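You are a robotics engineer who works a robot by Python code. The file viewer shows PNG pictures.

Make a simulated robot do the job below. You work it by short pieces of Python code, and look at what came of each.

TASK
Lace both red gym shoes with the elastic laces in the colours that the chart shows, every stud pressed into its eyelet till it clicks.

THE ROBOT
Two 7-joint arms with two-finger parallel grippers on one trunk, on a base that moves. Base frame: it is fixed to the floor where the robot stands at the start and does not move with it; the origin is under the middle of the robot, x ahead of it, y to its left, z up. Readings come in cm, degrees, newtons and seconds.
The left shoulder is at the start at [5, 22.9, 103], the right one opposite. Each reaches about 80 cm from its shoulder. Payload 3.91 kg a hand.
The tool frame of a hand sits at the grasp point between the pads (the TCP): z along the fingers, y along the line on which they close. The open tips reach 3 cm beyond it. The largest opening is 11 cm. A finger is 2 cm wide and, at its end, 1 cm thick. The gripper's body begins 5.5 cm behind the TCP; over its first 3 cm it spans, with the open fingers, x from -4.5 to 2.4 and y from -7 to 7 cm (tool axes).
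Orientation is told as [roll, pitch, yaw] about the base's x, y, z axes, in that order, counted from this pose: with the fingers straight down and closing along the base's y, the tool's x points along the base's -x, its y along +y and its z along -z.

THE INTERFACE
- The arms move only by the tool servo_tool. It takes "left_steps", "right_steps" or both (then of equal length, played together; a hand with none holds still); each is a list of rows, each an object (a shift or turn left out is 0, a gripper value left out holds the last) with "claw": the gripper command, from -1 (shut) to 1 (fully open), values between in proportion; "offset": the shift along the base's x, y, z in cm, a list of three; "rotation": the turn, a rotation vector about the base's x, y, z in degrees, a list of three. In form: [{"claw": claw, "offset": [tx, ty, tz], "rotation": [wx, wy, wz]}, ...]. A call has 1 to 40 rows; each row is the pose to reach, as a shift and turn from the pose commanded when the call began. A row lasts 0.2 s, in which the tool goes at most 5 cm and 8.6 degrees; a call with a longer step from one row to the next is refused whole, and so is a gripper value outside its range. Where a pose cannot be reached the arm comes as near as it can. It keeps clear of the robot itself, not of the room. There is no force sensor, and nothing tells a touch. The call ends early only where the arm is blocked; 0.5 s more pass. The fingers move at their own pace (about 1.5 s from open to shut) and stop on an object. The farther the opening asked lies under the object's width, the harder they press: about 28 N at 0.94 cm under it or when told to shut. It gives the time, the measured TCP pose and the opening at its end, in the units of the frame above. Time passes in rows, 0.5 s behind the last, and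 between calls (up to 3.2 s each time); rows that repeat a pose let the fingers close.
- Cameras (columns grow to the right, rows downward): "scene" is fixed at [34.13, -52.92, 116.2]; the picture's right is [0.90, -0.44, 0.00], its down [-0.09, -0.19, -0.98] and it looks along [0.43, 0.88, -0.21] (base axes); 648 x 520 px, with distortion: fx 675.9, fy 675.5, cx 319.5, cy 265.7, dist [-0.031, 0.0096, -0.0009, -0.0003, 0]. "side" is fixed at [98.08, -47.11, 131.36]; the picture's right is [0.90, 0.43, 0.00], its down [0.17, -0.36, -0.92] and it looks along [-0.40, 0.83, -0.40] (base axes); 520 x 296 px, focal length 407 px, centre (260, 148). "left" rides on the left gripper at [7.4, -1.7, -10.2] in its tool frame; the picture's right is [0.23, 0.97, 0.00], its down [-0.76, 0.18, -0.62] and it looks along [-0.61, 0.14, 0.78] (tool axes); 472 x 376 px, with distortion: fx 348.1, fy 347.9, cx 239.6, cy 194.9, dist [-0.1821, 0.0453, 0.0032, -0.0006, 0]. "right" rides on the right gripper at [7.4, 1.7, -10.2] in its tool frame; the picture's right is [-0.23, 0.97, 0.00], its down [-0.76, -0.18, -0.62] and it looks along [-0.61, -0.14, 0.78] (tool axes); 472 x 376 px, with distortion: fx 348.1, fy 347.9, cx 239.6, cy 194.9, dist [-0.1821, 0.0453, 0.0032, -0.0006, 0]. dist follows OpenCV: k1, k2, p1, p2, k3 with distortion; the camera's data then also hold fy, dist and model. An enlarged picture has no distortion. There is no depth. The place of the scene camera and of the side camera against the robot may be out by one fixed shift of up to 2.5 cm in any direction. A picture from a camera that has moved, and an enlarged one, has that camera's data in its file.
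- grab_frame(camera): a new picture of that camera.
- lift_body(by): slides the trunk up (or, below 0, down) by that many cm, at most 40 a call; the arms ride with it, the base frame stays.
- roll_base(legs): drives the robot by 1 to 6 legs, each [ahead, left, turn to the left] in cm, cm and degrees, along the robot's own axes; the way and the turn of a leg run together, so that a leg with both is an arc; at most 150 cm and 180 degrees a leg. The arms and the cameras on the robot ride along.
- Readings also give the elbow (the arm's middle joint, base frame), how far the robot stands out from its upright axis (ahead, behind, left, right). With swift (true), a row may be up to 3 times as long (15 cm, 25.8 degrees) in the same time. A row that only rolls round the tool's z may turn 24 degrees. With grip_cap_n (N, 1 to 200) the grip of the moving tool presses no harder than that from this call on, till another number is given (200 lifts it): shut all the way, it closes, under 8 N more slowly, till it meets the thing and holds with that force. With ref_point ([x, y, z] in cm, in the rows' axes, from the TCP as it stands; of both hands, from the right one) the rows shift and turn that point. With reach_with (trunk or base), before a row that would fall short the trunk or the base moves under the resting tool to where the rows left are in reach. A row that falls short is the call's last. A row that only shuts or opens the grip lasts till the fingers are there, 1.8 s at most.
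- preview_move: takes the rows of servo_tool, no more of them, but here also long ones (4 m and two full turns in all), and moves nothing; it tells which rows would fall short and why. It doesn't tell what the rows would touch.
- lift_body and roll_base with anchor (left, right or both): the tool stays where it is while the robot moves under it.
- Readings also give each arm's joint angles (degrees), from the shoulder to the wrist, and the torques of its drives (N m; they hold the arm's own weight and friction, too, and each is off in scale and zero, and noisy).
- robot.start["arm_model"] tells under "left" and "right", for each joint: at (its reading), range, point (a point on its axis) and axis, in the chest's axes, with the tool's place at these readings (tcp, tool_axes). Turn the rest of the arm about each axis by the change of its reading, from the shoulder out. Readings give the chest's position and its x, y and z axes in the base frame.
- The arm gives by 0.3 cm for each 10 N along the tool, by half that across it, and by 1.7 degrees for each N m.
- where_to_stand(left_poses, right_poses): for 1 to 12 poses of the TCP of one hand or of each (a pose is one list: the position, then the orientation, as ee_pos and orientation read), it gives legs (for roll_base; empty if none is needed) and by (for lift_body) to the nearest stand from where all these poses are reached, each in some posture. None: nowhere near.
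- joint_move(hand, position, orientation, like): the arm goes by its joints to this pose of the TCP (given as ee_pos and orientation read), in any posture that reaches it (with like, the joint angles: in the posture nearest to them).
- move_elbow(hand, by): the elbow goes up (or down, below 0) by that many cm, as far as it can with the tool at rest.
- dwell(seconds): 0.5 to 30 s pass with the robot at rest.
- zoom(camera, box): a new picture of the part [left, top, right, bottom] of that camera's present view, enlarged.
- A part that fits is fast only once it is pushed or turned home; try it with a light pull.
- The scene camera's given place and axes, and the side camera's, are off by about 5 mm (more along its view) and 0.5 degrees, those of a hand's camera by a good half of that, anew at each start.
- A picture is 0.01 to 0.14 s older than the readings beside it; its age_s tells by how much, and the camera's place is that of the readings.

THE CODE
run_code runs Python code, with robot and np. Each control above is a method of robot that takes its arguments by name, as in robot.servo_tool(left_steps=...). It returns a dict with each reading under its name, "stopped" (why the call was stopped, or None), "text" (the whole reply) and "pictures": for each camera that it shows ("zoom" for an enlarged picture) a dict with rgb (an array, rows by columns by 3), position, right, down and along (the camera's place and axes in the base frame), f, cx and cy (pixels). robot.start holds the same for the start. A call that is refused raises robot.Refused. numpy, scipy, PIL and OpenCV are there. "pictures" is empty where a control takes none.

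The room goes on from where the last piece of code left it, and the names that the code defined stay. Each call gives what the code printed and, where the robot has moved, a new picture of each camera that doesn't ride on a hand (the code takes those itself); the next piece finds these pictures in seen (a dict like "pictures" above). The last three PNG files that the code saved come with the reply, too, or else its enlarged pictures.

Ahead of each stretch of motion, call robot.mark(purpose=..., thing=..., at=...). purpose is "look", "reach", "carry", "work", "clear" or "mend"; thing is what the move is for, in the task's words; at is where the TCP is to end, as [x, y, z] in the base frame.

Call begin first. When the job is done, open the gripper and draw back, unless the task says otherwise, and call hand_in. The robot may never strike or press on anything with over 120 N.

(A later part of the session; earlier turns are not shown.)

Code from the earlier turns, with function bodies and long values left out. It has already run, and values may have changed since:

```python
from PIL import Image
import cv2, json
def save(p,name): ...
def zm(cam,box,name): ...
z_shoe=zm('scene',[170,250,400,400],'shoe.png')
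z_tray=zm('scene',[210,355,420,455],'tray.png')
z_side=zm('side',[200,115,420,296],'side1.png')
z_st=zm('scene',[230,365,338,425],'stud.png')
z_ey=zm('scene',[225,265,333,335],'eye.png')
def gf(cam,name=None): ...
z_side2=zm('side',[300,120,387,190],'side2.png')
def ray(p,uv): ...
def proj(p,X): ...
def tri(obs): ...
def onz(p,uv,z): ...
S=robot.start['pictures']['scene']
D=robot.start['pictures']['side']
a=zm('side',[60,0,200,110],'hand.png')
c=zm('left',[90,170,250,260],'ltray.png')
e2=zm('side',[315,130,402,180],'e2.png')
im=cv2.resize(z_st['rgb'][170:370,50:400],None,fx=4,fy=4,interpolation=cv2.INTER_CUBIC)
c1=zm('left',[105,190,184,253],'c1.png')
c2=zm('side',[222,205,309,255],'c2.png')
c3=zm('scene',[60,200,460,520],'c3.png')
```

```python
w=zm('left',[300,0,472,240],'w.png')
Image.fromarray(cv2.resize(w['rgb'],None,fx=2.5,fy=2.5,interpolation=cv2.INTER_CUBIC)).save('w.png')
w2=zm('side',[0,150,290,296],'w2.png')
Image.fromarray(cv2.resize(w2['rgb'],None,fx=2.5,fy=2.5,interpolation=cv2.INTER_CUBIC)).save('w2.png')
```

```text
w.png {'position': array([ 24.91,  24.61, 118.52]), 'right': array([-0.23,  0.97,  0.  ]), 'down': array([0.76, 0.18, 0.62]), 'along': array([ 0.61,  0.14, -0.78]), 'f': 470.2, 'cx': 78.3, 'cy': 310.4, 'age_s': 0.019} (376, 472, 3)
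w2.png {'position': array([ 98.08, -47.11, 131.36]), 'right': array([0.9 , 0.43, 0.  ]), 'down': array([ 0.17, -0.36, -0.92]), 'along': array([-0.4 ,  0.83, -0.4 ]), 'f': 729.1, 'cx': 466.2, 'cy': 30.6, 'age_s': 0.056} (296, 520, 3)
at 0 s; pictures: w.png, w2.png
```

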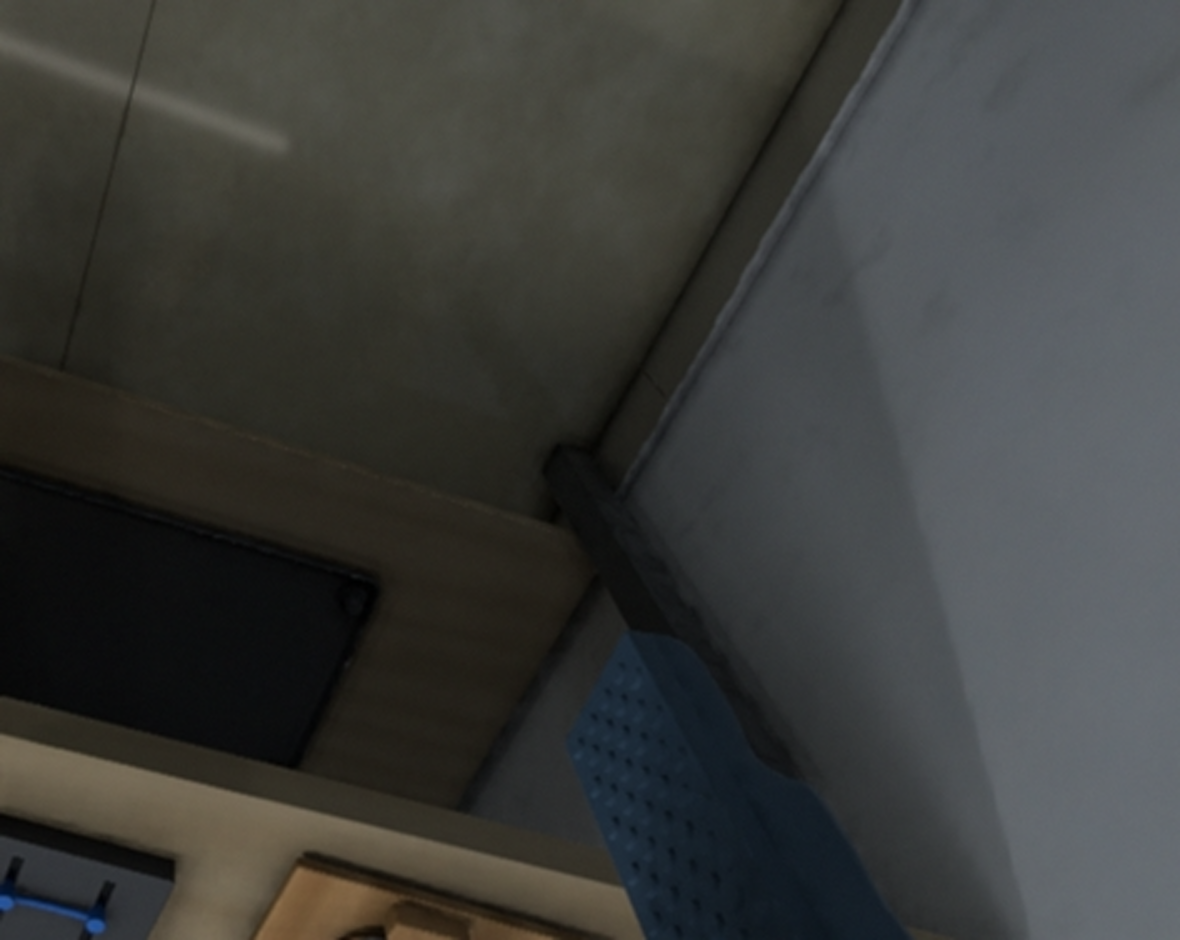

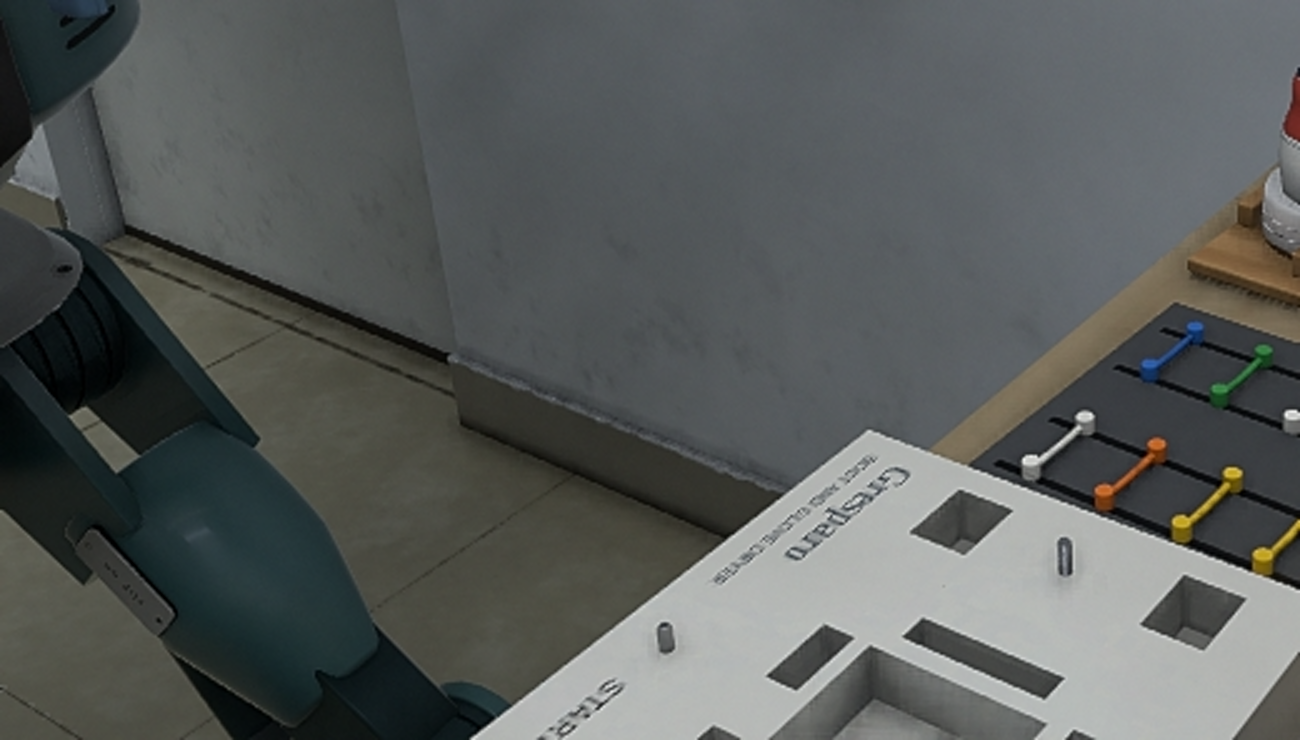

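```python
from scipy.spatial.transform import Rotation as Ro
from scipy.optimize import least_squares
for uv in [(843,0),(720,225),(597,445),(545,470)]: print(onz(w,np.array(uv)/2.5,0))
for uv in [(462,425),(724,537)]: print(onz(w2,np.array(uv)/2.5,0))
print('table edge')
for z in (77.5,78.5):
  for uv in [(0,735),(615,885)]: print(onz(w,np.array(uv)/2.5,z))
AM=robot.start['arm_model']
def fk(q,hand='left',full=False):
    m=AM[hand]; R=np.eye(3); t=np.zeros(3); pts=[]
    for i in range(7):
        a=np.array(m['axis'][i]); a=a/np.linalg.norm(a); p=np.array(m['point'][i])
        pts.append(R@p+t)
        Ri=Ro.from_rotvec(a*np.radians(q[i]-m['at'][i])).as_matrix()
        t=t+R@(p-Ri@p); R=R@Ri
    tcp=R@np.array(m['tcp'])+t; Rt=R@np.array(m['tool_axes']).T
    return (tcp,Rt,pts) if full else (tcp,Rt)
R0=np.diag([-1.,1,-1])
def o2R(o): return Ro.from_euler('xyz',o,degrees=True).as_matrix()@R0
def R2o(R): return Ro.from_matrix(R@R0.T).as_euler('xyz',degrees=True)
def ik(P,R,q0,hand='left',w=0.002):
    lo,hi=np.array(AM[hand]['range']).T
    def f(q):
        p,Rt=fk(q,hand)
        return np.r_[p-P,30*Ro.from_matrix(Rt@R.T).as_rotvec(),w*(q-q0)]
    s=least_squares(f,np.clip(q0,lo+1,hi-1),bounds=(lo,hi))
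    return s.x,np.linalg.norm(s.fun[:6])
YAW=-7.3
Rw=Ro.from_euler('z',YAW,degrees=True).as_matrix()
def handR(tilt,pitch=0):
    # tilt>0: hand leans to +y ; pitch>0: hand leans to +x (toe)
    return Rw@Ro.from_euler('y',pitch,degrees=True).as_matrix()@Ro.from_euler('x',-tilt,degrees=True).as_matrix()@o2R([0,0,90])
print(handR(20,10))
tests=[([63,19,80],0,0),([81,27,80],0,0),([73,41,89],-40,12),([80,40,87],-40,12),([73,46,89],30,12),([74,55,88],-40,12),([82,59,86],20,12),([74,60,88],20,12)]
for bx,by,bh,hz in [(18,10,0,103),(20,15,0,115),(20,15,0,125),(22,20,-7,120),(20,10,0,120)]:
    print('stand',bx,by,bh,hz)
    Rb=Ro.from_euler('z',bh,degrees=True).as_matrix(); q=np.array([30,80,20,70,-40,60,-60.])
    for X,t,pi in tests:
        R=handR(t,pi); P=np.array(X)-3*R[:,2]
        q,e=ik(Rb.T@(P-[bx,by,hz]),Rb.T@R,q)
        pts=fk(q,full=True)[2]
        print(X,t,q.round(0),round(e,2),'elbow',Rb@pts[3]+[bx,by,hz],'wrist',Rb@pts[5]+[bx,by,hz])
```

```text
[22.91 80.38  0.  ]
[41.39 79.08  0.  ]
[63.99 77.2   0.  ]
[67.83 73.    0.  ]
[-66.18  88.93   0.  ]
[-22.09  85.19   0.  ]
table edge
[56.5  23.27 77.5 ]
[58.76 53.29 77.5 ]
[55.73 23.3  78.5 ]
[57.93 52.59 78.5 ]
[[-0.06 -0.98 -0.21]
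 [-0.94  0.13 -0.32]
 [ 0.34  0.17 -0.93]]
stand 18 10 0 103
[63, 19, 80] 0 [  65.   24.  -60.  100. -110.  111.  -31.] 0.0 elbow [49.76 43.99 91.78] wrist [ 63.  19. 102.]
[81, 27, 80] 0 [  80.   13.  -63.   43. -115.   98.  -72.] 0.0 elbow [53.28 38.12 98.46] wrist [ 81.  27. 102.]
[73, 41, 89] -40 [ 101.   27. -104.   70. -106.  115.  -65.] 0.0 elbow [ 51.14  45.08 107.94] wrist [ 74.68  26.53 105.48]
[80, 40, 87] -40 [  96.   10. -107.   37. -110.  106.  -80.] 0.0 elbow [ 53.75  36.5  105.5 ] wrist [ 81.68  25.53 103.48]
[73, 46, 89] 30 [ 92.  36. -78.  27. -73. 115. -96.] 0.0 elbow [ 49.27  49.42 104.27] wrist [ 78.33  56.41 107.64]
[74, 55, 88] -40 [  98.   40. -101.   66. -118.  108.  -81.] 0.0 elbow [ 47.71  51.48 105.95] wrist [ 75.68  40.53 104.48]
[82, 59, 86] 20 [  93.   31.  -86.    8.  -84.  104. -116.] 9.57 elbow [ 50.54  47.16 104.83] wrist [ 77.2   60.95 106.59]
[74, 60, 88] 20 [  96.   35.  -90.    8.  -82.  112. -120.] 4.14 elbow [ 49.45  48.96 105.72] wrist [ 75.06  64.5  108.34]
stand 20 15 0 115
[63, 19, 80] 0 [  53.   17.  -67.   94. -125.  101.  -31.] 0.0 elbow [49.47 45.46 97.42] wrist [ 63.  19. 102.]
[81, 27, 80] 0 [  68.    7.  -63.   41. -122.   88.  -68.] 0.0 elbow [ 54.03  40.12 104.16] wrist [ 81.  27. 102.]
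[73, 41, 89] -40 [  82.   22.  -94.   72. -119.  115.  -55.] 0.0 elbow [ 54.09  47.85 110.56] wrist [ 74.68  26.53 105.48]
[80, 40, 87] -40 [  81.    6.  -97.   37. -122.  104.  -71.] 0.0 elbow [ 55.59  39.12 109.73] wrist [ 81.68  25.53 103.49]
[73, 46, 89] 30 [ 71.  42. -63.  50. -79. 102. -85.] 0.0 elbow [ 48.27  57.18 107.8 ] wrist [ 78.33  56.41 107.64]
[74, 55, 88] -40 [  79.   38.  -91.   72. -128.  107.  -70.] 0.0 elbow [ 50.14  55.43 109.95] wrist [ 75.68  40.53 104.48]
[82, 59, 86] 20 [  81.   28.  -70.    8.  -95.   97. -115.] 6.5 elbow [ 53.1   50.59 111.21] wrist [ 80.3   62.87 107.53]
[74, 60, 88] 20 [  82.   31.  -70.    8.  -95.  105. -119.] 0.63 elbow [ 52.22  52.48 111.63] wrist [ 78.58  66.58 108.35]
stand 20 15 0 125
[63, 19, 80] 0 [  44.   15.  -68.   83. -135.   90.  -38.] 0.0 elbow [ 46.5   44.1  103.46] wrist [ 63.  19. 102.]
[81, 27, 80] 0 [  66.   -7.  -60.    8. -126.   70.  -83.] 0.33 elbow [ 53.27  32.48 113.32] wrist [ 80.64  27.07 102.11]
[73, 41, 89] -40 [  68.  -11.  -79.    2. -144.   93.  -80.] 5.48 elbow [ 53.07  30.02 114.29] wrist [ 80.59  25.16 103.18]
[80, 40, 87] -40 [  68.   -8.  -79.    7. -144.   89.  -79.] 0.63 elbow [ 53.46  31.69 114.2 ] wrist [ 81.    25.69 103.73]
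[73, 46, 89] 30 [  71.   19.  -44.    2. -108.   99. -114.] 1.7 elbow [ 53.64  46.65 116.75] wrist [ 80.13  57.   106.98]
[74, 55, 88] -40 [  58.   31.  -69.   60. -150.  103.  -76.] 0.0 elbow [ 48.68  52.15 110.83] wrist [ 75.68  40.53 104.48]
[82, 59, 86] 20 [  71.   26.  -50.    8. -112.   88. -117.] 8.15 elbow [ 52.31  50.21 116.78] wrist [ 78.75  62.11 108.82]
[74, 60, 88] 20 [  70.   30.  -50.    8. -110.   95. -121.] 2.21 elbow [ 51.43  52.05 116.86] wrist [ 77.01  65.75 108.97]
stand 22 20 -7 120
[63, 19, 80] 0 [  45.   18.  -67.   95. -132.   98.  -25.] 0.0 elbow [52.37 47.   99.28] wrist [ 63.  19. 102.]
[81, 27, 80] 0 [  59.   14.  -61.   53. -126.   86.  -58.] 0.0 elbow [ 56.84  44.65 105.01] wrist [ 81.  27. 102.]
[73, 41, 89] -40 [  76.   27.  -95.   79. -117.  115.  -43.] 0.0 elbow [ 58.64  50.91 112.72] wrist [ 74.68  26.53 105.48]
[80, 40, 87] -40 [  76.   14.  -97.   50. -120.  106.  -57.] 0.0 elbow [ 59.76  44.17 112.22] wrist [ 81.68  25.53 103.49]
[73, 46, 89] 30 [ 61.  56. -67.  71. -73.  89. -77.] 0.0 elbow [ 49.61  64.44 111.49] wrist [ 78.33  56.41 107.64]
[74, 55, 88] -40 [  73.   45.  -92.   83. -125.  108.  -56.] 0.0 elbow [ 54.29  59.85 113.04] wrist [ 75.68  40.53 104.48]
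[82, 59, 86] 20 [  74.   32.  -65.    8.  -95.   96. -114.] 2.18 elbow [ 57.77  53.75 113.32] wrist [ 84.91  64.98 106.86]
[74, 60, 88] 20 [  75.   34.  -66.    2.  -95.  103. -121.] 3.81 elbow [ 57.58  54.47 113.81] wrist [ 83.12  68.82 107.05]
stand 20 10 0 120
[63, 19, 80] 0 [  45.   24.  -64.   95. -130.   96.  -38.] 0.0 elbow [ 46.18  43.85 100.09] wrist [ 63.  19. 102.]
[81, 27, 80] 0 [  63.   10.  -60.   37. -125.   83.  -75.] 0.0 elbow [ 52.94  36.63 106.96] wrist [ 81.  27. 102.]
[73, 41, 89] -40 [  67.   27.  -78.   70. -139.  115.  -64.] 0.0 elbow [ 51.38  45.19 109.14] wrist [ 74.68  26.53 105.48]
[80, 40, 87] -40 [  71.    9.  -80.   34. -141.  101.  -76.] 0.0 elbow [ 54.32  36.03 110.22] wrist [ 81.68  25.53 103.49]
[73, 46, 89] 30 [  64.   35.  -43.   33. -100.  107. -100.] 0.0 elbow [ 49.11  49.67 109.88] wrist [ 78.33  56.41 107.64]
[74, 55, 88] -40 [  62.   39.  -70.   65. -146.  104.  -80.] 0.0 elbow [ 47.79  50.86 108.9 ] wrist [ 75.68  40.53 104.48]
[82, 59, 86] 20 [  76.   31.  -57.    8. -106.   92. -120.] 9.0 elbow [ 51.94  47.23 114.17] wrist [ 78.02  61.08 108.51]
[74, 60, 88] 20 [  76.   35.  -58.    8. -105.   99. -123.] 3.35 elbow [ 50.88  49.16 114.47] wrist [ 75.94  64.89 109.11]
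at 0 s; pictures: none, as the robot has not moved
```

```python
def poses(tests):
    out=[]
    for X,t,pi in tests:
        R=handR(t,pi); P=np.array(X)-3*R[:,2]
        out.append([float(v) for v in np.r_[P,R2o(R)]])
    return out
tests=[([63,19,80],-20,0),([81,27,80],-20,0),([73,41,89],-40,12),([80,40,87],-40,12),([73,46,89],25,12),([74,55,88],-30,12),([82.5,59,87],22,12),([74.5,60,88.5],22,12)]
r=robot.where_to_stand(left_poses=poses(tests)); print(r['text'])
for xx in (86,90,94,98):
    r=robot.where_to_stand(left_poses=poses([([xx,40,87],0,0)])); print(xx,r['text'])
for z in (10,20,30): print(onz(w,np.array((0,358))/2.5,z),onz(w,np.array((570,530))/2.5,z))
```

```text
legs: [[30.0, 30.0, 0.0], [0.0, 0.0, -15.0]]
by: 0.0
86 legs: [[30.0, 7.5, 0.0], [0.0, 0.0, -15.0]]
by: 0.0
90 legs: [[30.0, 7.5, 0.0], [0.0, 0.0, -30.0]]
by: 0.0
94 legs: [[30.0, 15.0, 0.0], [0.0, 0.0, -30.0]]
by: 0.0
98 legs: [[30.0, 22.5, 0.0], [0.0, 0.0, -60.0]]
by: 0.0
[65.41 15.63 10.  ] [69.63 74.01 10.  ]
[61.68 16.46 20.  ] [65.51 69.45 20.  ]
[57.95 17.28 30.  ] [61.39 64.9  30.  ]
at 0 s; pictures: scene, side
```

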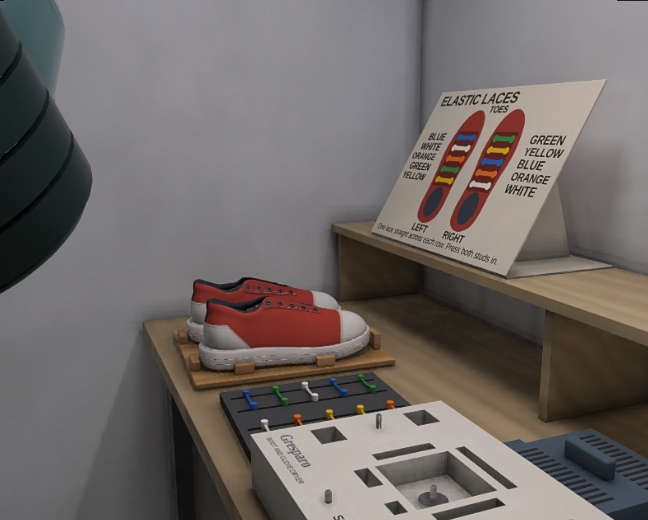

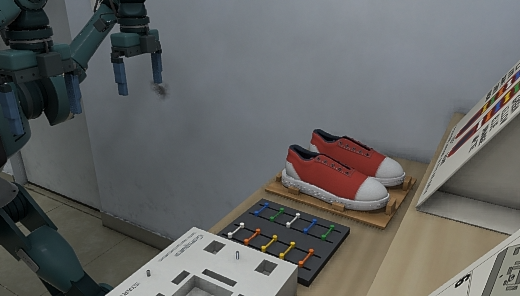

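```python
def scan(P,R,stand):
    bx,by,bh,hz=stand
    Rb=Ro.from_euler('z',bh,degrees=True).as_matrix()
    Pc=Rb.T@(P-[bx,by,hz]); Rc=Rb.T@R
    lo,hi=np.array(AM['left']['range']).T
    res=[]
    for q0 in ([10,110,20,70,-50,80,-80],[40,70,-20,70,-70,90,-70],[60,40,-60,70,-100,90,-70],[60,10,-80,70,-140,90,-70]):
        q,e=ik(Pc,Rc,np.array(q0,float))
        el=Rb@fk(q,full=True)[2][3]+[bx,by,hz]
        if e<0.1: res.append((int(min((q-lo).min(),(hi-q).min())),int(q[3]),int(q[5]),int(el[1]),int(el[2])))
    return res
for st in [(28,19,-8,103),(28,19,-8,113),(28,22,-12,113)]:
    print(st)
    for X,t,pi in tests:
        R=handR(t,pi); P=np.array(X)-3*R[:,2]
        print(X,t,scan(P,R,st))
```

```text
(28, 19, -8, 103)
[63, 19, 80] -20 [(0, 107, 114, 41, 98), (0, 107, 114, 41, 98), (0, 107, 114, 41, 98)]
[81, 27, 80] -20 [(0, 81, 114, 45, 96), (0, 81, 114, 45, 96), (0, 81, 114, 45, 96)]
[73, 41, 89] -40 [(0, 102, 112, 52, 113), (0, 102, 114, 53, 112), (0, 102, 114, 53, 112), (0, 102, 114, 53, 112)]
[80, 40, 87] -40 [(0, 83, 114, 49, 109), (0, 83, 114, 49, 109), (0, 83, 114, 49, 109)]
[73, 46, 89] 25 [(23, 93, 78, 64, 116), (0, 93, 114, 65, 95), (6, 93, 108, 66, 98), (7, 93, 107, 67, 98)]
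[74, 55, 88] -30 [(2, 104, 79, 56, 122), (0, 104, 114, 64, 107), (0, 104, 114, 64, 107), (0, 104, 114, 64, 107)]
[82.5, 59, 87] 22 [(4, 45, 95, 60, 111), (0, 45, 114, 62, 102), (0, 45, 114, 62, 102), (0, 45, 114, 62, 102)]
[74.5, 60, 88.5] 22 [(23, 73, 91, 66, 114), (0, 73, 114, 68, 101), (0, 73, 114, 68, 101), (0, 73, 114, 68, 101)]
(28, 19, -8, 113)
[63, 19, 80] -20 [(0, 103, 114, 41, 98), (0, 103, 114, 41, 98), (0, 103, 114, 41, 98)]
[81, 27, 80] -20 [(5, 76, 109, 44, 99), (8, 76, 106, 45, 101), (4, 76, 110, 44, 98)]
[73, 41, 89] -40 [(0, 101, 114, 53, 113), (0, 101, 114, 53, 113), (0, 101, 114, 53, 113)]
[80, 40, 87] -40 [(0, 80, 114, 50, 110), (0, 80, 114, 50, 110), (0, 80, 114, 50, 110)]
[73, 46, 89] 25 [(17, 93, 65, 64, 123), (12, 93, 102, 66, 102), (19, 93, 95, 67, 106), (20, 93, 94, 67, 106)]
[74, 55, 88] -30 [(1, 103, 69, 55, 128), (0, 103, 114, 64, 108), (0, 103, 114, 64, 108), (0, 103, 114, 64, 108)]
[82.5, 59, 87] 22 [(4, 44, 110, 61, 105), (7, 44, 107, 62, 106), (4, 44, 110, 61, 105)]
[74.5, 60, 88.5] 22 [(15, 73, 78, 66, 120), (5, 73, 109, 67, 105), (11, 73, 103, 68, 108), (12, 73, 102, 68, 108)]
(28, 22, -12, 113)
[63, 19, 80] -20 [(0, 100, 114, 41, 98), (0, 100, 114, 41, 98), (0, 100, 114, 41, 98)]
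[81, 27, 80] -20 [(4, 77, 110, 45, 99), (7, 77, 107, 46, 101), (2, 77, 112, 45, 98)]
[73, 41, 89] -40 [(0, 102, 114, 54, 113), (0, 102, 114, 54, 113), (0, 102, 114, 54, 113)]
[80, 40, 87] -40 [(0, 82, 114, 51, 111), (0, 82, 114, 51, 111), (0, 82, 114, 51, 111)]
[73, 46, 89] 25 [(22, 99, 62, 66, 123), (16, 99, 98, 69, 103), (24, 99, 90, 70, 107), (26, 99, 88, 70, 108)]
[74, 55, 88] -30 [(3, 107, 70, 56, 128), (0, 107, 114, 66, 109), (0, 107, 114, 66, 109), (0, 107, 114, 66, 109)]
[82.5, 59, 87] 22 [(0, 56, 80, 63, 119), (5, 56, 109, 65, 104), (9, 56, 105, 66, 106), (7, 56, 107, 65, 105)]
[74.5, 60, 88.5] 22 [(7, 81, 107, 70, 104), (11, 81, 103, 71, 106), (17, 81, 97, 71, 109), (18, 81, 96, 71, 110)]
at 0 s; pictures: none, as the robot has not moved
```

```python
lo_,hi_=np.array(AM['left']['range']).T
def ikm(P,R,stand,q0=(25,80,-10,80,-80,90,-70)):
    bx,by,bh,hz=stand
    Rb=Ro.from_euler('z',bh,degrees=True).as_matrix()
    Pc=Rb.T@(P-[bx,by,hz]); Rc=Rb.T@R
    def f(q):
        p,Rt=fk(q)
        m=np.minimum(q-lo_,hi_-q)
        return np.r_[p-Pc,30*Ro.from_matrix(Rt@Rc.T).as_rotvec(),0.1*np.exp(-m/25)]
    s=least_squares(f,np.array(q0,float),bounds=(lo_,hi_),max_nfev=60)
    q=s.x; el=Rb@fk(q,full=True)[2][3]+[bx,by,hz]
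    return q.round(0),round(float(np.linalg.norm(s.fun[:6])),2),el.round(0)
for st in [(28,18,-10,113),(28,18,-10,121)]:
    print(st)
    for X,t,pi in tests:
        R=handR(t,pi); P=np.array(X)-3*R[:,2]
        print(X,t,*ikm(P,R,st))
```

```text
(28, 18, -10, 113)
[63, 19, 80] -20 [  91.   11. -115.  107.  -93.   86.    8.] 0.0 [ 68.  38. 113.]
[81, 27, 80] -20 [  88.   23. -111.   80.  -98.   86.  -28.] 0.0 [ 68.  45. 112.]
[73, 41, 89] -40 [ 109.   33. -129.  104.  -87.  100.  -28.] 0.0 [ 65.  51. 120.]
[80, 40, 87] -40 [ 102.   27. -126.   84.  -91.  100.  -39.] 0.0 [ 67.  47. 118.]
[73, 46, 89] 25 [ 61.  75. -63.  95. -70.  91. -66.] 0.01 [ 51.  67. 109.]
[74, 55, 88] -30 [ 105.   64. -121.  105. -103.  100.  -51.] 0.0 [ 56.  64. 116.]
[82.5, 59, 87] 22 [  88.   60. -102.   45.  -62.   96. -101.] 0.0 [ 58.  62. 112.]
[74.5, 60, 88.5] 22 [ 87.  79. -95.  73. -67.  95. -91.] 0.0 [ 50.  68. 112.]
(28, 18, -10, 121)
[63, 19, 80] -20 [  76.   11. -113.   98. -107.   88.    6.] 0.0 [ 67.  39. 113.]
[81, 27, 80] -20 [  69.   21.  -94.   72. -117.   89.  -32.] 0.01 [ 66.  44. 110.]
[73, 41, 89] -40 [  95.   33. -126.   98.  -97.   98.  -26.] 0.0 [ 66.  50. 122.]
[80, 40, 87] -40 [  89.   26. -122.   77.  -99.   97.  -38.] 0.0 [ 67.  47. 119.]
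[73, 46, 89] 25 [ 49.  71. -61.  91. -75.  83. -72.] 0.0 [ 51.  66. 114.]
[74, 55, 88] -30 [  88.   62. -114.  100. -110.   94.  -48.] 0.0 [ 57.  63. 120.]
[82.5, 59, 87] 22 [  71.   54.  -85.   36.  -70.   92. -106.] 0.0 [ 59.  60. 115.]
[74.5, 60, 88.5] 22 [ 59.  75. -73.  68. -72.  89. -95.] 0.01 [ 51.  67. 116.]
at 0 s; pictures: none, as the robot has not moved
```

```python
robot.mark(purpose='reach',thing='elastic laces on the tray',at=[64,39,120])
r=robot.lift_body(by=12); print(r['text'])
r=robot.roll_base(legs=[[27,19,-10]]); print(r['text'])
LAST=r
V0=gf('left','l.png')
```

```text
time: 2.0
left_ee_pos: [32.32, 26.48, 120.23]
left_orientation: [0.0, 0.0, 0.0]
left_opening: 11.01
left_joint angles: [-9.1, 129.9, 40.0, 113.9, -43.1, 94.5, -136.4]
left_joint torques: [6.89, 6.49, 4.29, -4.08, 0.16, 0.09, -0.11]
left_elbow: [10.03, 46.0, 135.34]
right_ee_pos: [35.24, -1.4, 120.99]
right_orientation: [0.0, 0.0, -0.1]
right_opening: 11.01
right_joint angles: [111.9, 13.6, -68.1, 93.3, -65.0, 113.9, -90.7]
right_joint torques: [10.82, 0.89, 5.86, -2.49, 0.33, -0.04, 0.04]
right_elbow: [32.9, -28.04, 127.05]
trunk travel left (down, up): [-37.0, 13.3]
robot x, y, heading: [0.02, -0.23, -0.4]
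stands out: [40.6, 29.5, 53.3, 34.7]
chest position: [-0.02, 0.02, 115.02]
chest axes: [[1.0, 0.0, -0.0001], [0.0, 1.0, 0.0], [0.0001, 0.0, 1.0]]
time: 4.4
left_ee_pos: [64.58, 36.37, 120.48]
left_orientation: [0.0, 0.0, -10.1]
left_opening: 11.01
left_joint angles: [-9.0, 129.9, 40.0, 113.8, -43.1, 94.6, -136.4]
left_joint torques: [6.73, 6.07, 4.02, -3.76, 0.01, -0.01, -0.04]
left_elbow: [46.0, 59.81, 135.5]
right_ee_pos: [62.64, 8.66, 121.16]
right_orientation: [0.0, 0.0, -10.1]
right_opening: 11.01
right_joint angles: [112.0, 13.6, -68.1, 93.2, -64.9, 114.0, -90.7]
right_joint torques: [10.46, 1.67, 5.82, -2.31, 0.18, -0.2, 0.16]
right_elbow: [55.81, -17.35, 127.3]
trunk travel left (down, up): [-37.0, 13.3]
robot x, y, heading: [28.14, 16.1, -9.9]
stands out: [40.5, 29.5, 53.2, 34.8]
chest position: [28.16, 16.23, 115.1]
chest axes: [[0.9845, -0.1752, 0.0005], [0.1752, 0.9845, 0.0004], [-0.0005, -0.0003, 1.0]]
left {'position': array([ 57.12,  36.18, 130.53]), 'right': array([-0.05,  1.  ,  0.  ]), 'down': array([0.78, 0.04, 0.62]), 'along': array([ 0.62,  0.03, -0.78]), 'f': 348.1, 'cx': 239.6, 'cy': 194.9, 'fy': 347.9, 'dist': array([-0.18,  0.05,  0.  , -0.  ,  0.  ]), 'model': 'radial', 'age_s': 0.027}
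at 4 s; pictures: scene, side, l.png
```

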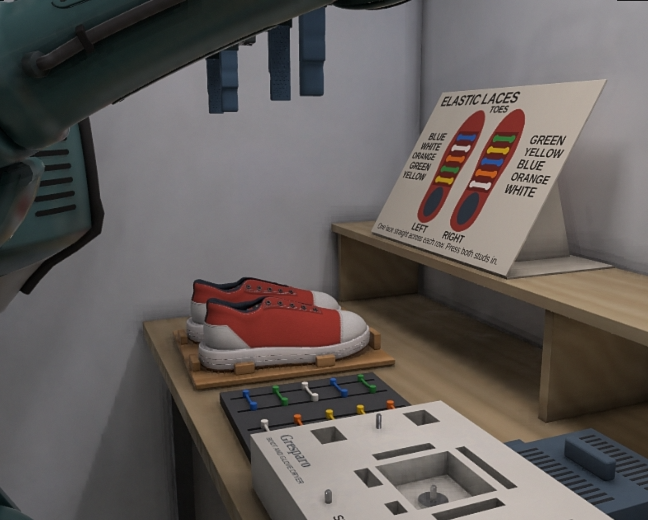

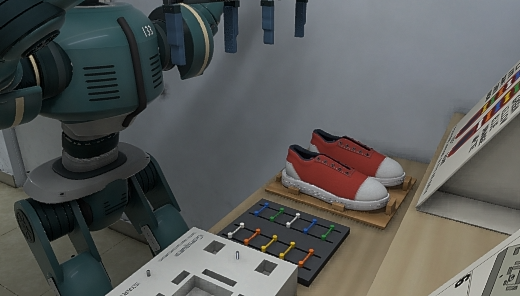

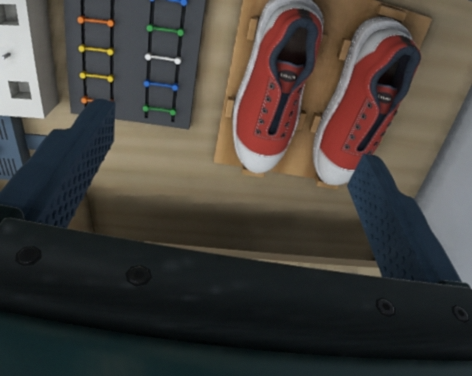

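```python
def Z(cam,box,name=None,s=2.5):
    p=robot.zoom(camera=cam,box=[int(round(v)) for v in box])['pictures']['zoom']
    if name: Image.fromarray(cv2.resize(p['rgb'],None,fx=s,fy=s,interpolation=cv2.INTER_CUBIC)).save(name)
    return p
v0R=Z('left',[240,78,319,141],'a.png')
v0L=Z('left',[330,92,409,155],'b.png')
v0T=Z('left',[55,0,205,120],'c.png')
```

```text
at 4 s; pictures: a.png, b.png, c.png
```

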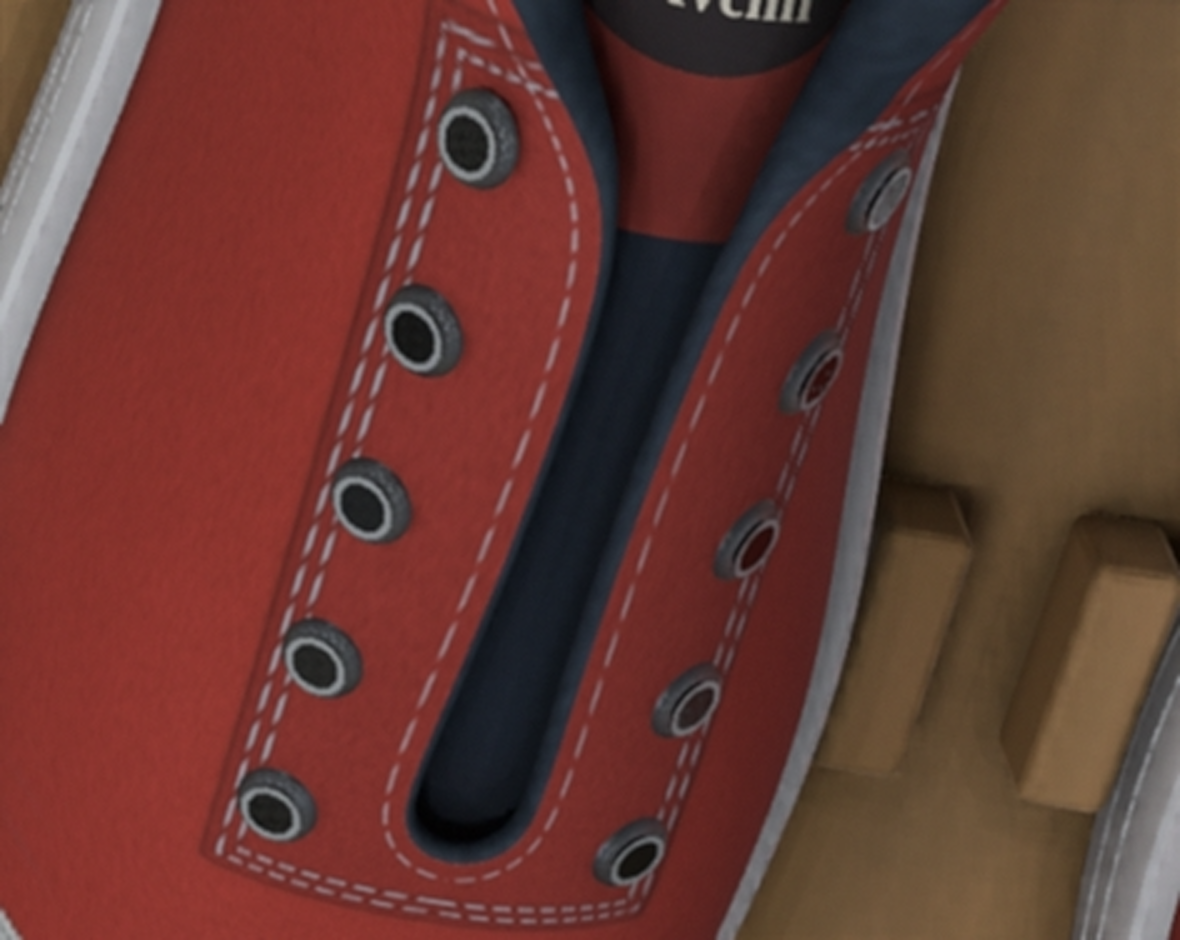

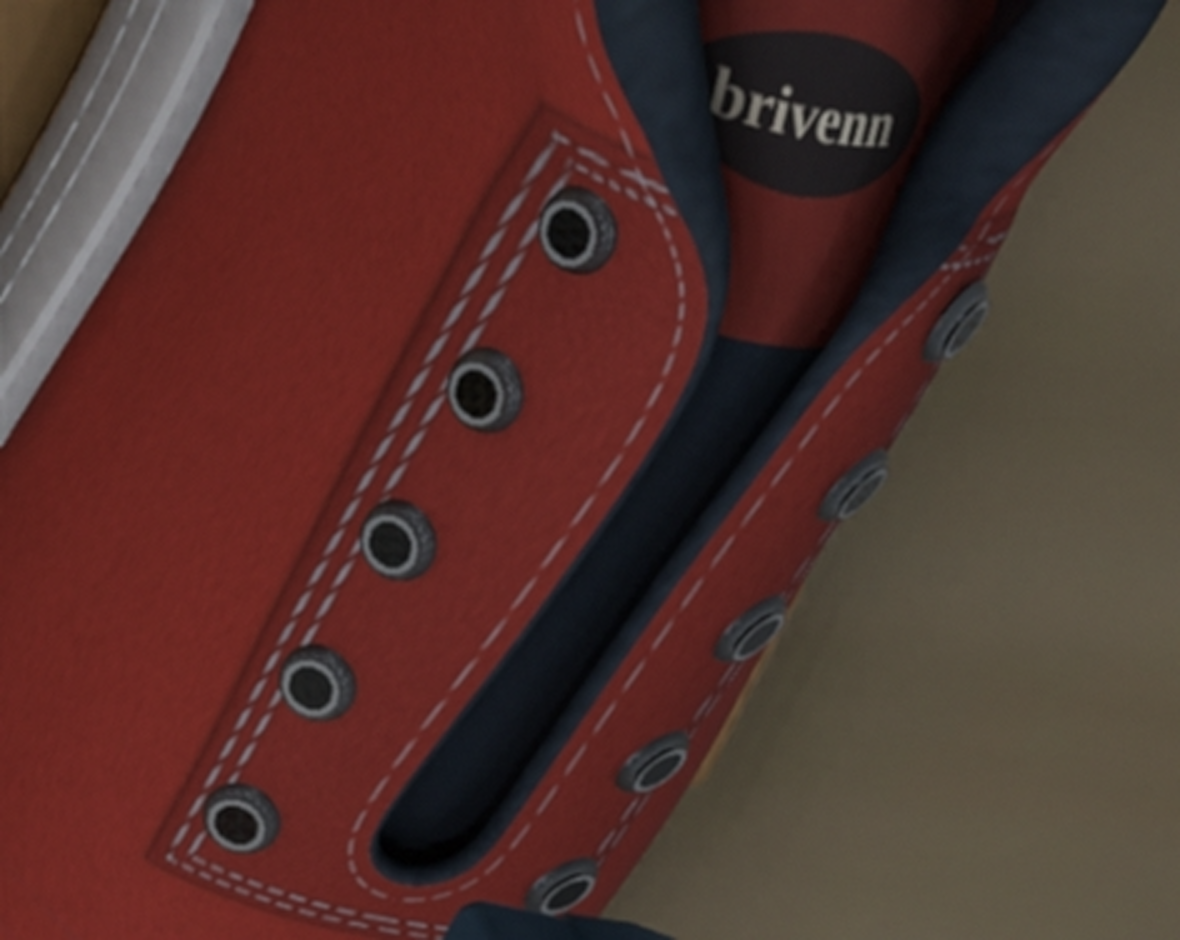

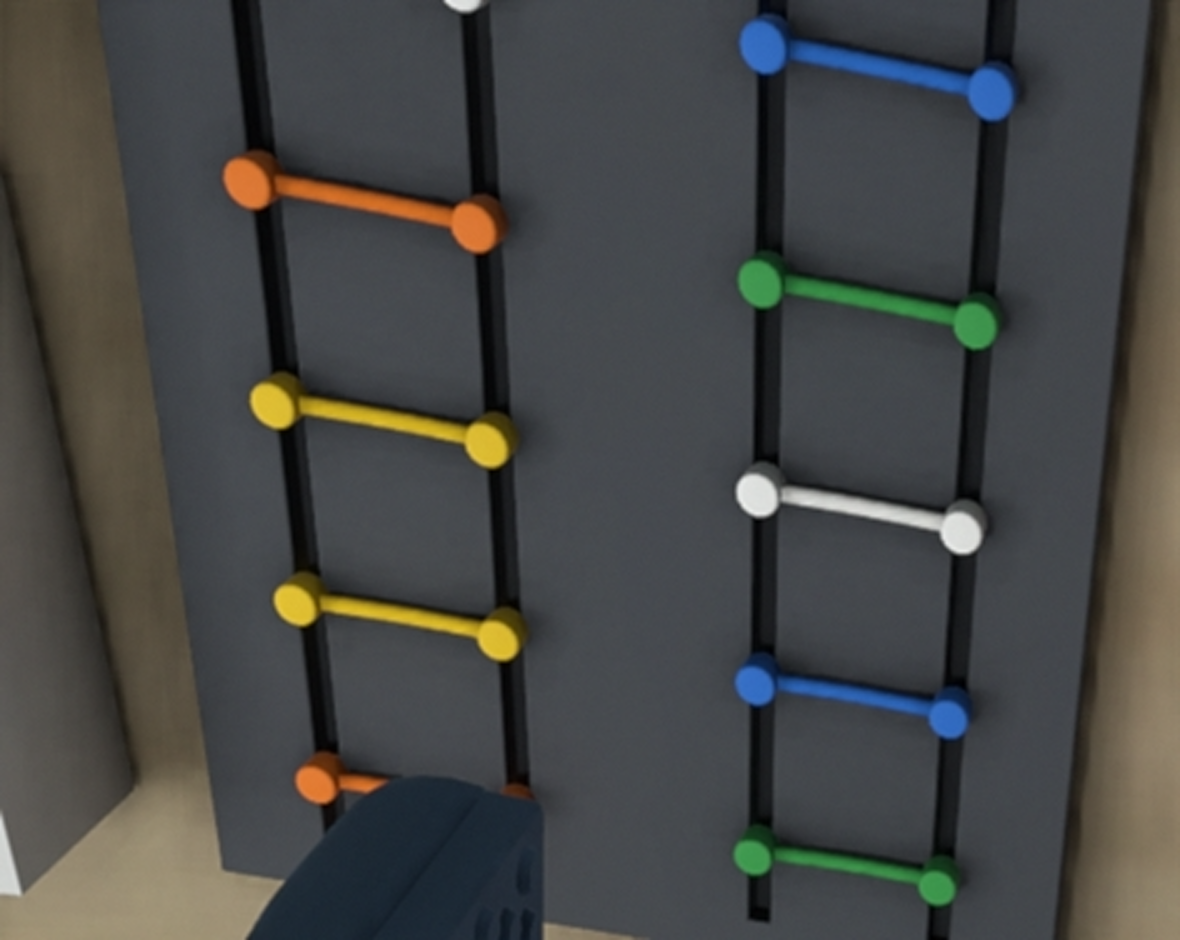

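```python
import time
from scipy.ndimage import map_coordinates, gaussian_filter
def basis(n):
    n=np.array(n,float); n/=np.linalg.norm(n); a=np.cross(n,[1,0,0]); a/=np.linalg.norm(a); return a,np.cross(n,a),n
def circ(C,n,r,N=36):
    a,b,n=basis(n); t=np.linspace(0,2*np.pi,N,endpoint=False)
    return np.array(C)+r*(np.outer(np.cos(t),a)+np.outer(np.sin(t),b))
def samp(g,uv): return map_coordinates(g,[uv[...,1],uv[...,0]],order=1,mode='nearest')
from scipy.optimize import minimize
def ringfit(p,uv0,A0):
    # affine ellipse: uv = c + A [cos,sin]; maximise ring brightness against inside and outside
    g=p['rgb'].astype(float).min(2); g=gaussian_filter(g,0.6)
    t=np.linspace(0,2*np.pi,48,endpoint=False); U=np.stack([np.cos(t),np.sin(t)],1)
    S0=np.linalg.cholesky(A0@A0.T)
    def sc(x):
        A=np.array([[x[2],0],[x[3],x[4]]]); E=U@A.T
        v=samp(g,x[:2]+E)-0.6*samp(g,x[:2]+0.72*E)-0.4*samp(g,x[:2]+1.28*E)
        return -np.mean(np.sign(v)*np.sqrt(np.abs(v)+4))
    best=None
    for d in [(0,0),(1.5,0),(-1.5,0),(0,1.5),(0,-1.5)]:
        x0=np.r_[np.array(uv0)+d,S0[0,0],S0[1,0],S0[1,1]]
        s=minimize(sc,x0,method='Nelder-Mead',options=dict(initial_simplex=np.vstack([x0,x0+np.eye(5)*1.0]),xatol=0.02,fatol=1e-3))
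        if best is None or s.fun<best.fun: best=s
    x=best.x
    return x[:2],np.array([[x[2],0],[x[3],x[4]]]),-best.fun
def ellA(p,C,n,r):
    a,b,n=basis(n); c=proj(p,C)[0]
    return np.stack([proj(p,C+r*a)[0]-c,proj(p,C+r*b)[0]-c],1)
def nrm(tilt,pitch):
    return -handR(tilt,pitch)[:,2]
# eyelet keys: shoe R/L, side n (near, -y) / f (far, +y), row 0 = heel .. 4 = toe
E={};N={}
for i in range(5):
    E['Rn%d'%i]=np.array([71.5+1.91*i+1.2,41.3-0.24*i,88.5-0.48*i]); E['Ln%d'%i]=np.array([73.3+1.91*i+1.2,55.1-0.23*i,87.8-0.4*i])
    for s in 'RL':
        E[s+'f%d'%i]=E[s+'n%d'%i]+Rw@[0,3.8,0]
        N[s+'n%d'%i]=nrm(-45+3*i,14); N[s+'f%d'%i]=nrm(45-3*i,14)
picks=[(z_ey,1,'Rn',[(259,272),(331,277),(403,288),(473,301),(542,314)]),(z_ey,1,'Ln',[(141,177),(205,185),(269,194),(333,201),(395,207)]),
 (z_side2,1,'Rn',[(154,162),(184,175),(215,191),(245,207),(276,224)]),(z_side2,1,'Ln',[(248,96),(275,108),(303,121),(332,133),(361,145)]),
 (v0R,2.5,'Rn',[(467,143),(413,336),(362,507),(313,665),(266,811)]),(v0R,2.5,'Rf',[(887,197),(822,373),(757,545),(695,706),(638,857)]),
 (v0L,2.5,'Ln',[(568,233),(476,394),(390,545),(309,687),(234,823)]),(v0L,2.5,'Lf',[(965,322),(863,488),(759,632),(660,765),(569,891)])]
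EO=[]
def draw(p,items,name,s=2.5,crop=None):
    im=cv2.resize(p['rgb'],None,fx=s,fy=s,interpolation=cv2.INTER_CUBIC).copy()
    for pts,col in items:
        for u in np.atleast_2d(pts): cv2.circle(im,tuple(int(round(x)) for x in (u+0.5)*s-0.5),1,col,-1)
    if crop is not None: im=im[int(crop[1]*s):int(crop[3]*s),int(crop[0]*s):int(crop[2]*s)]
    Image.fromarray(im).save(name)
tt=np.linspace(0,2*np.pi,24,endpoint=False); UU=np.stack([np.cos(tt),np.sin(tt)],1)
for p,s,k,L in picks:
    for i,uv in enumerate(L):
        key=k+str(i); c,A,q=ringfit(p,(np.array(uv)+0.5)/s-0.5,ellA(p,E[key],N[key],0.25))
        EO.append((p,key,c,A)); print(key,c,np.linalg.svd(A)[1],round(q,1))
for p,nm in [(v0R,'a.png'),(z_ey,'b.png')]:
    draw(p,[(c+UU@A.T,(0,255,0)) for pp,k,c,A in EO if pp is p],nm,2)
```

```text
Rn0 [259.47 271.31] [11.02  8.86] 9.3
Rn1 [332.   275.65] [10.8   8.09] 9.2
Rn2 [403.02 287.41] [10.84  7.29] 9.1
Rn3 [473.21 300.16] [10.67  6.38] 8.8
Rn4 [542.5  313.01] [10.67  5.62] 8.5
Ln0 [141.65 177.63] [9.98 8.61] 8.4
Ln1 [206.37 185.5 ] [9.87 8.56] 8.4
Ln2 [270.33 193.5 ] [9.8  7.99] 8.6
Ln3 [333.49 200.17] [9.67 7.24] 8.7
Ln4 [396.21 206.15] [9.54 6.23] 8.4
Rn0 [153.51 161.2 ] [4.98 4.33] 7.0
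Rn1 [183.72 173.59] [4.95 4.59] 7.1
Rn2 [213.95 189.18] [5.1  4.23] 7.1
Rn3 [244.62 205.78] [5.06 4.2 ] 7.1
Rn4 [275.72 222.47] [5.17 3.95] 7.0
Ln0 [247.43  95.81] [4.63 4.21] 6.6
Ln1 [274.78 107.88] [4.63 4.27] 6.6
Ln2 [302.68 120.17] [4.72 4.21] 6.5
Ln3 [331.23 132.07] [4.59 4.09] 6.6
Ln4 [360.31 144.02] [4.65 4.01] 6.5
Rn0 [186.18  56.97] [13.41  9.81] 9.3
Rn1 [164.81 134.48] [12.79  9.07] 9.3
Rn2 [144.54 202.87] [12.31  8.94] 9.1
Rn3 [125.54 266.15] [11.93  8.53] 8.9
Rn4 [107.68 325.05] [11.44  7.99] 8.6
Rf0 [355.4   79.26] [13.35  3.13] 4.2
Rf1 [328.42 151.26] [12.82  3.61] 4.9
Rf2 [302.24 219.03] [12.07  4.44] 5.9
Rf3 [277.92 282.92] [11.85  5.17] 6.5
Rf4 [254.59 343.91] [11.44  5.65] 7.3
Ln0 [226.93  92.98] [11.84  9.69] 8.2
Ln1 [189.88 157.11] [11.38  9.26] 8.2
Ln2 [155.59 217.47] [10.97  9.3 ] 8.0
Ln3 [123.91 274.89] [10.76  9.2 ] 7.9
Ln4 [ 94.   329.54] [10.6  8.4] 8.0
Lf0 [386.36 131.55] [12.89  2.61] 3.5
Lf1 [344.93 197.28] [12.01  2.72] 3.6
Lf2 [303.24 254.56] [11.83  3.46] 4.4
Lf3 [263.6  307.95] [11.49  3.83] 5.2
Lf4 [226.63 357.64] [11.03  4.17] 5.5
at 4 s; pictures: a.png, b.png
```

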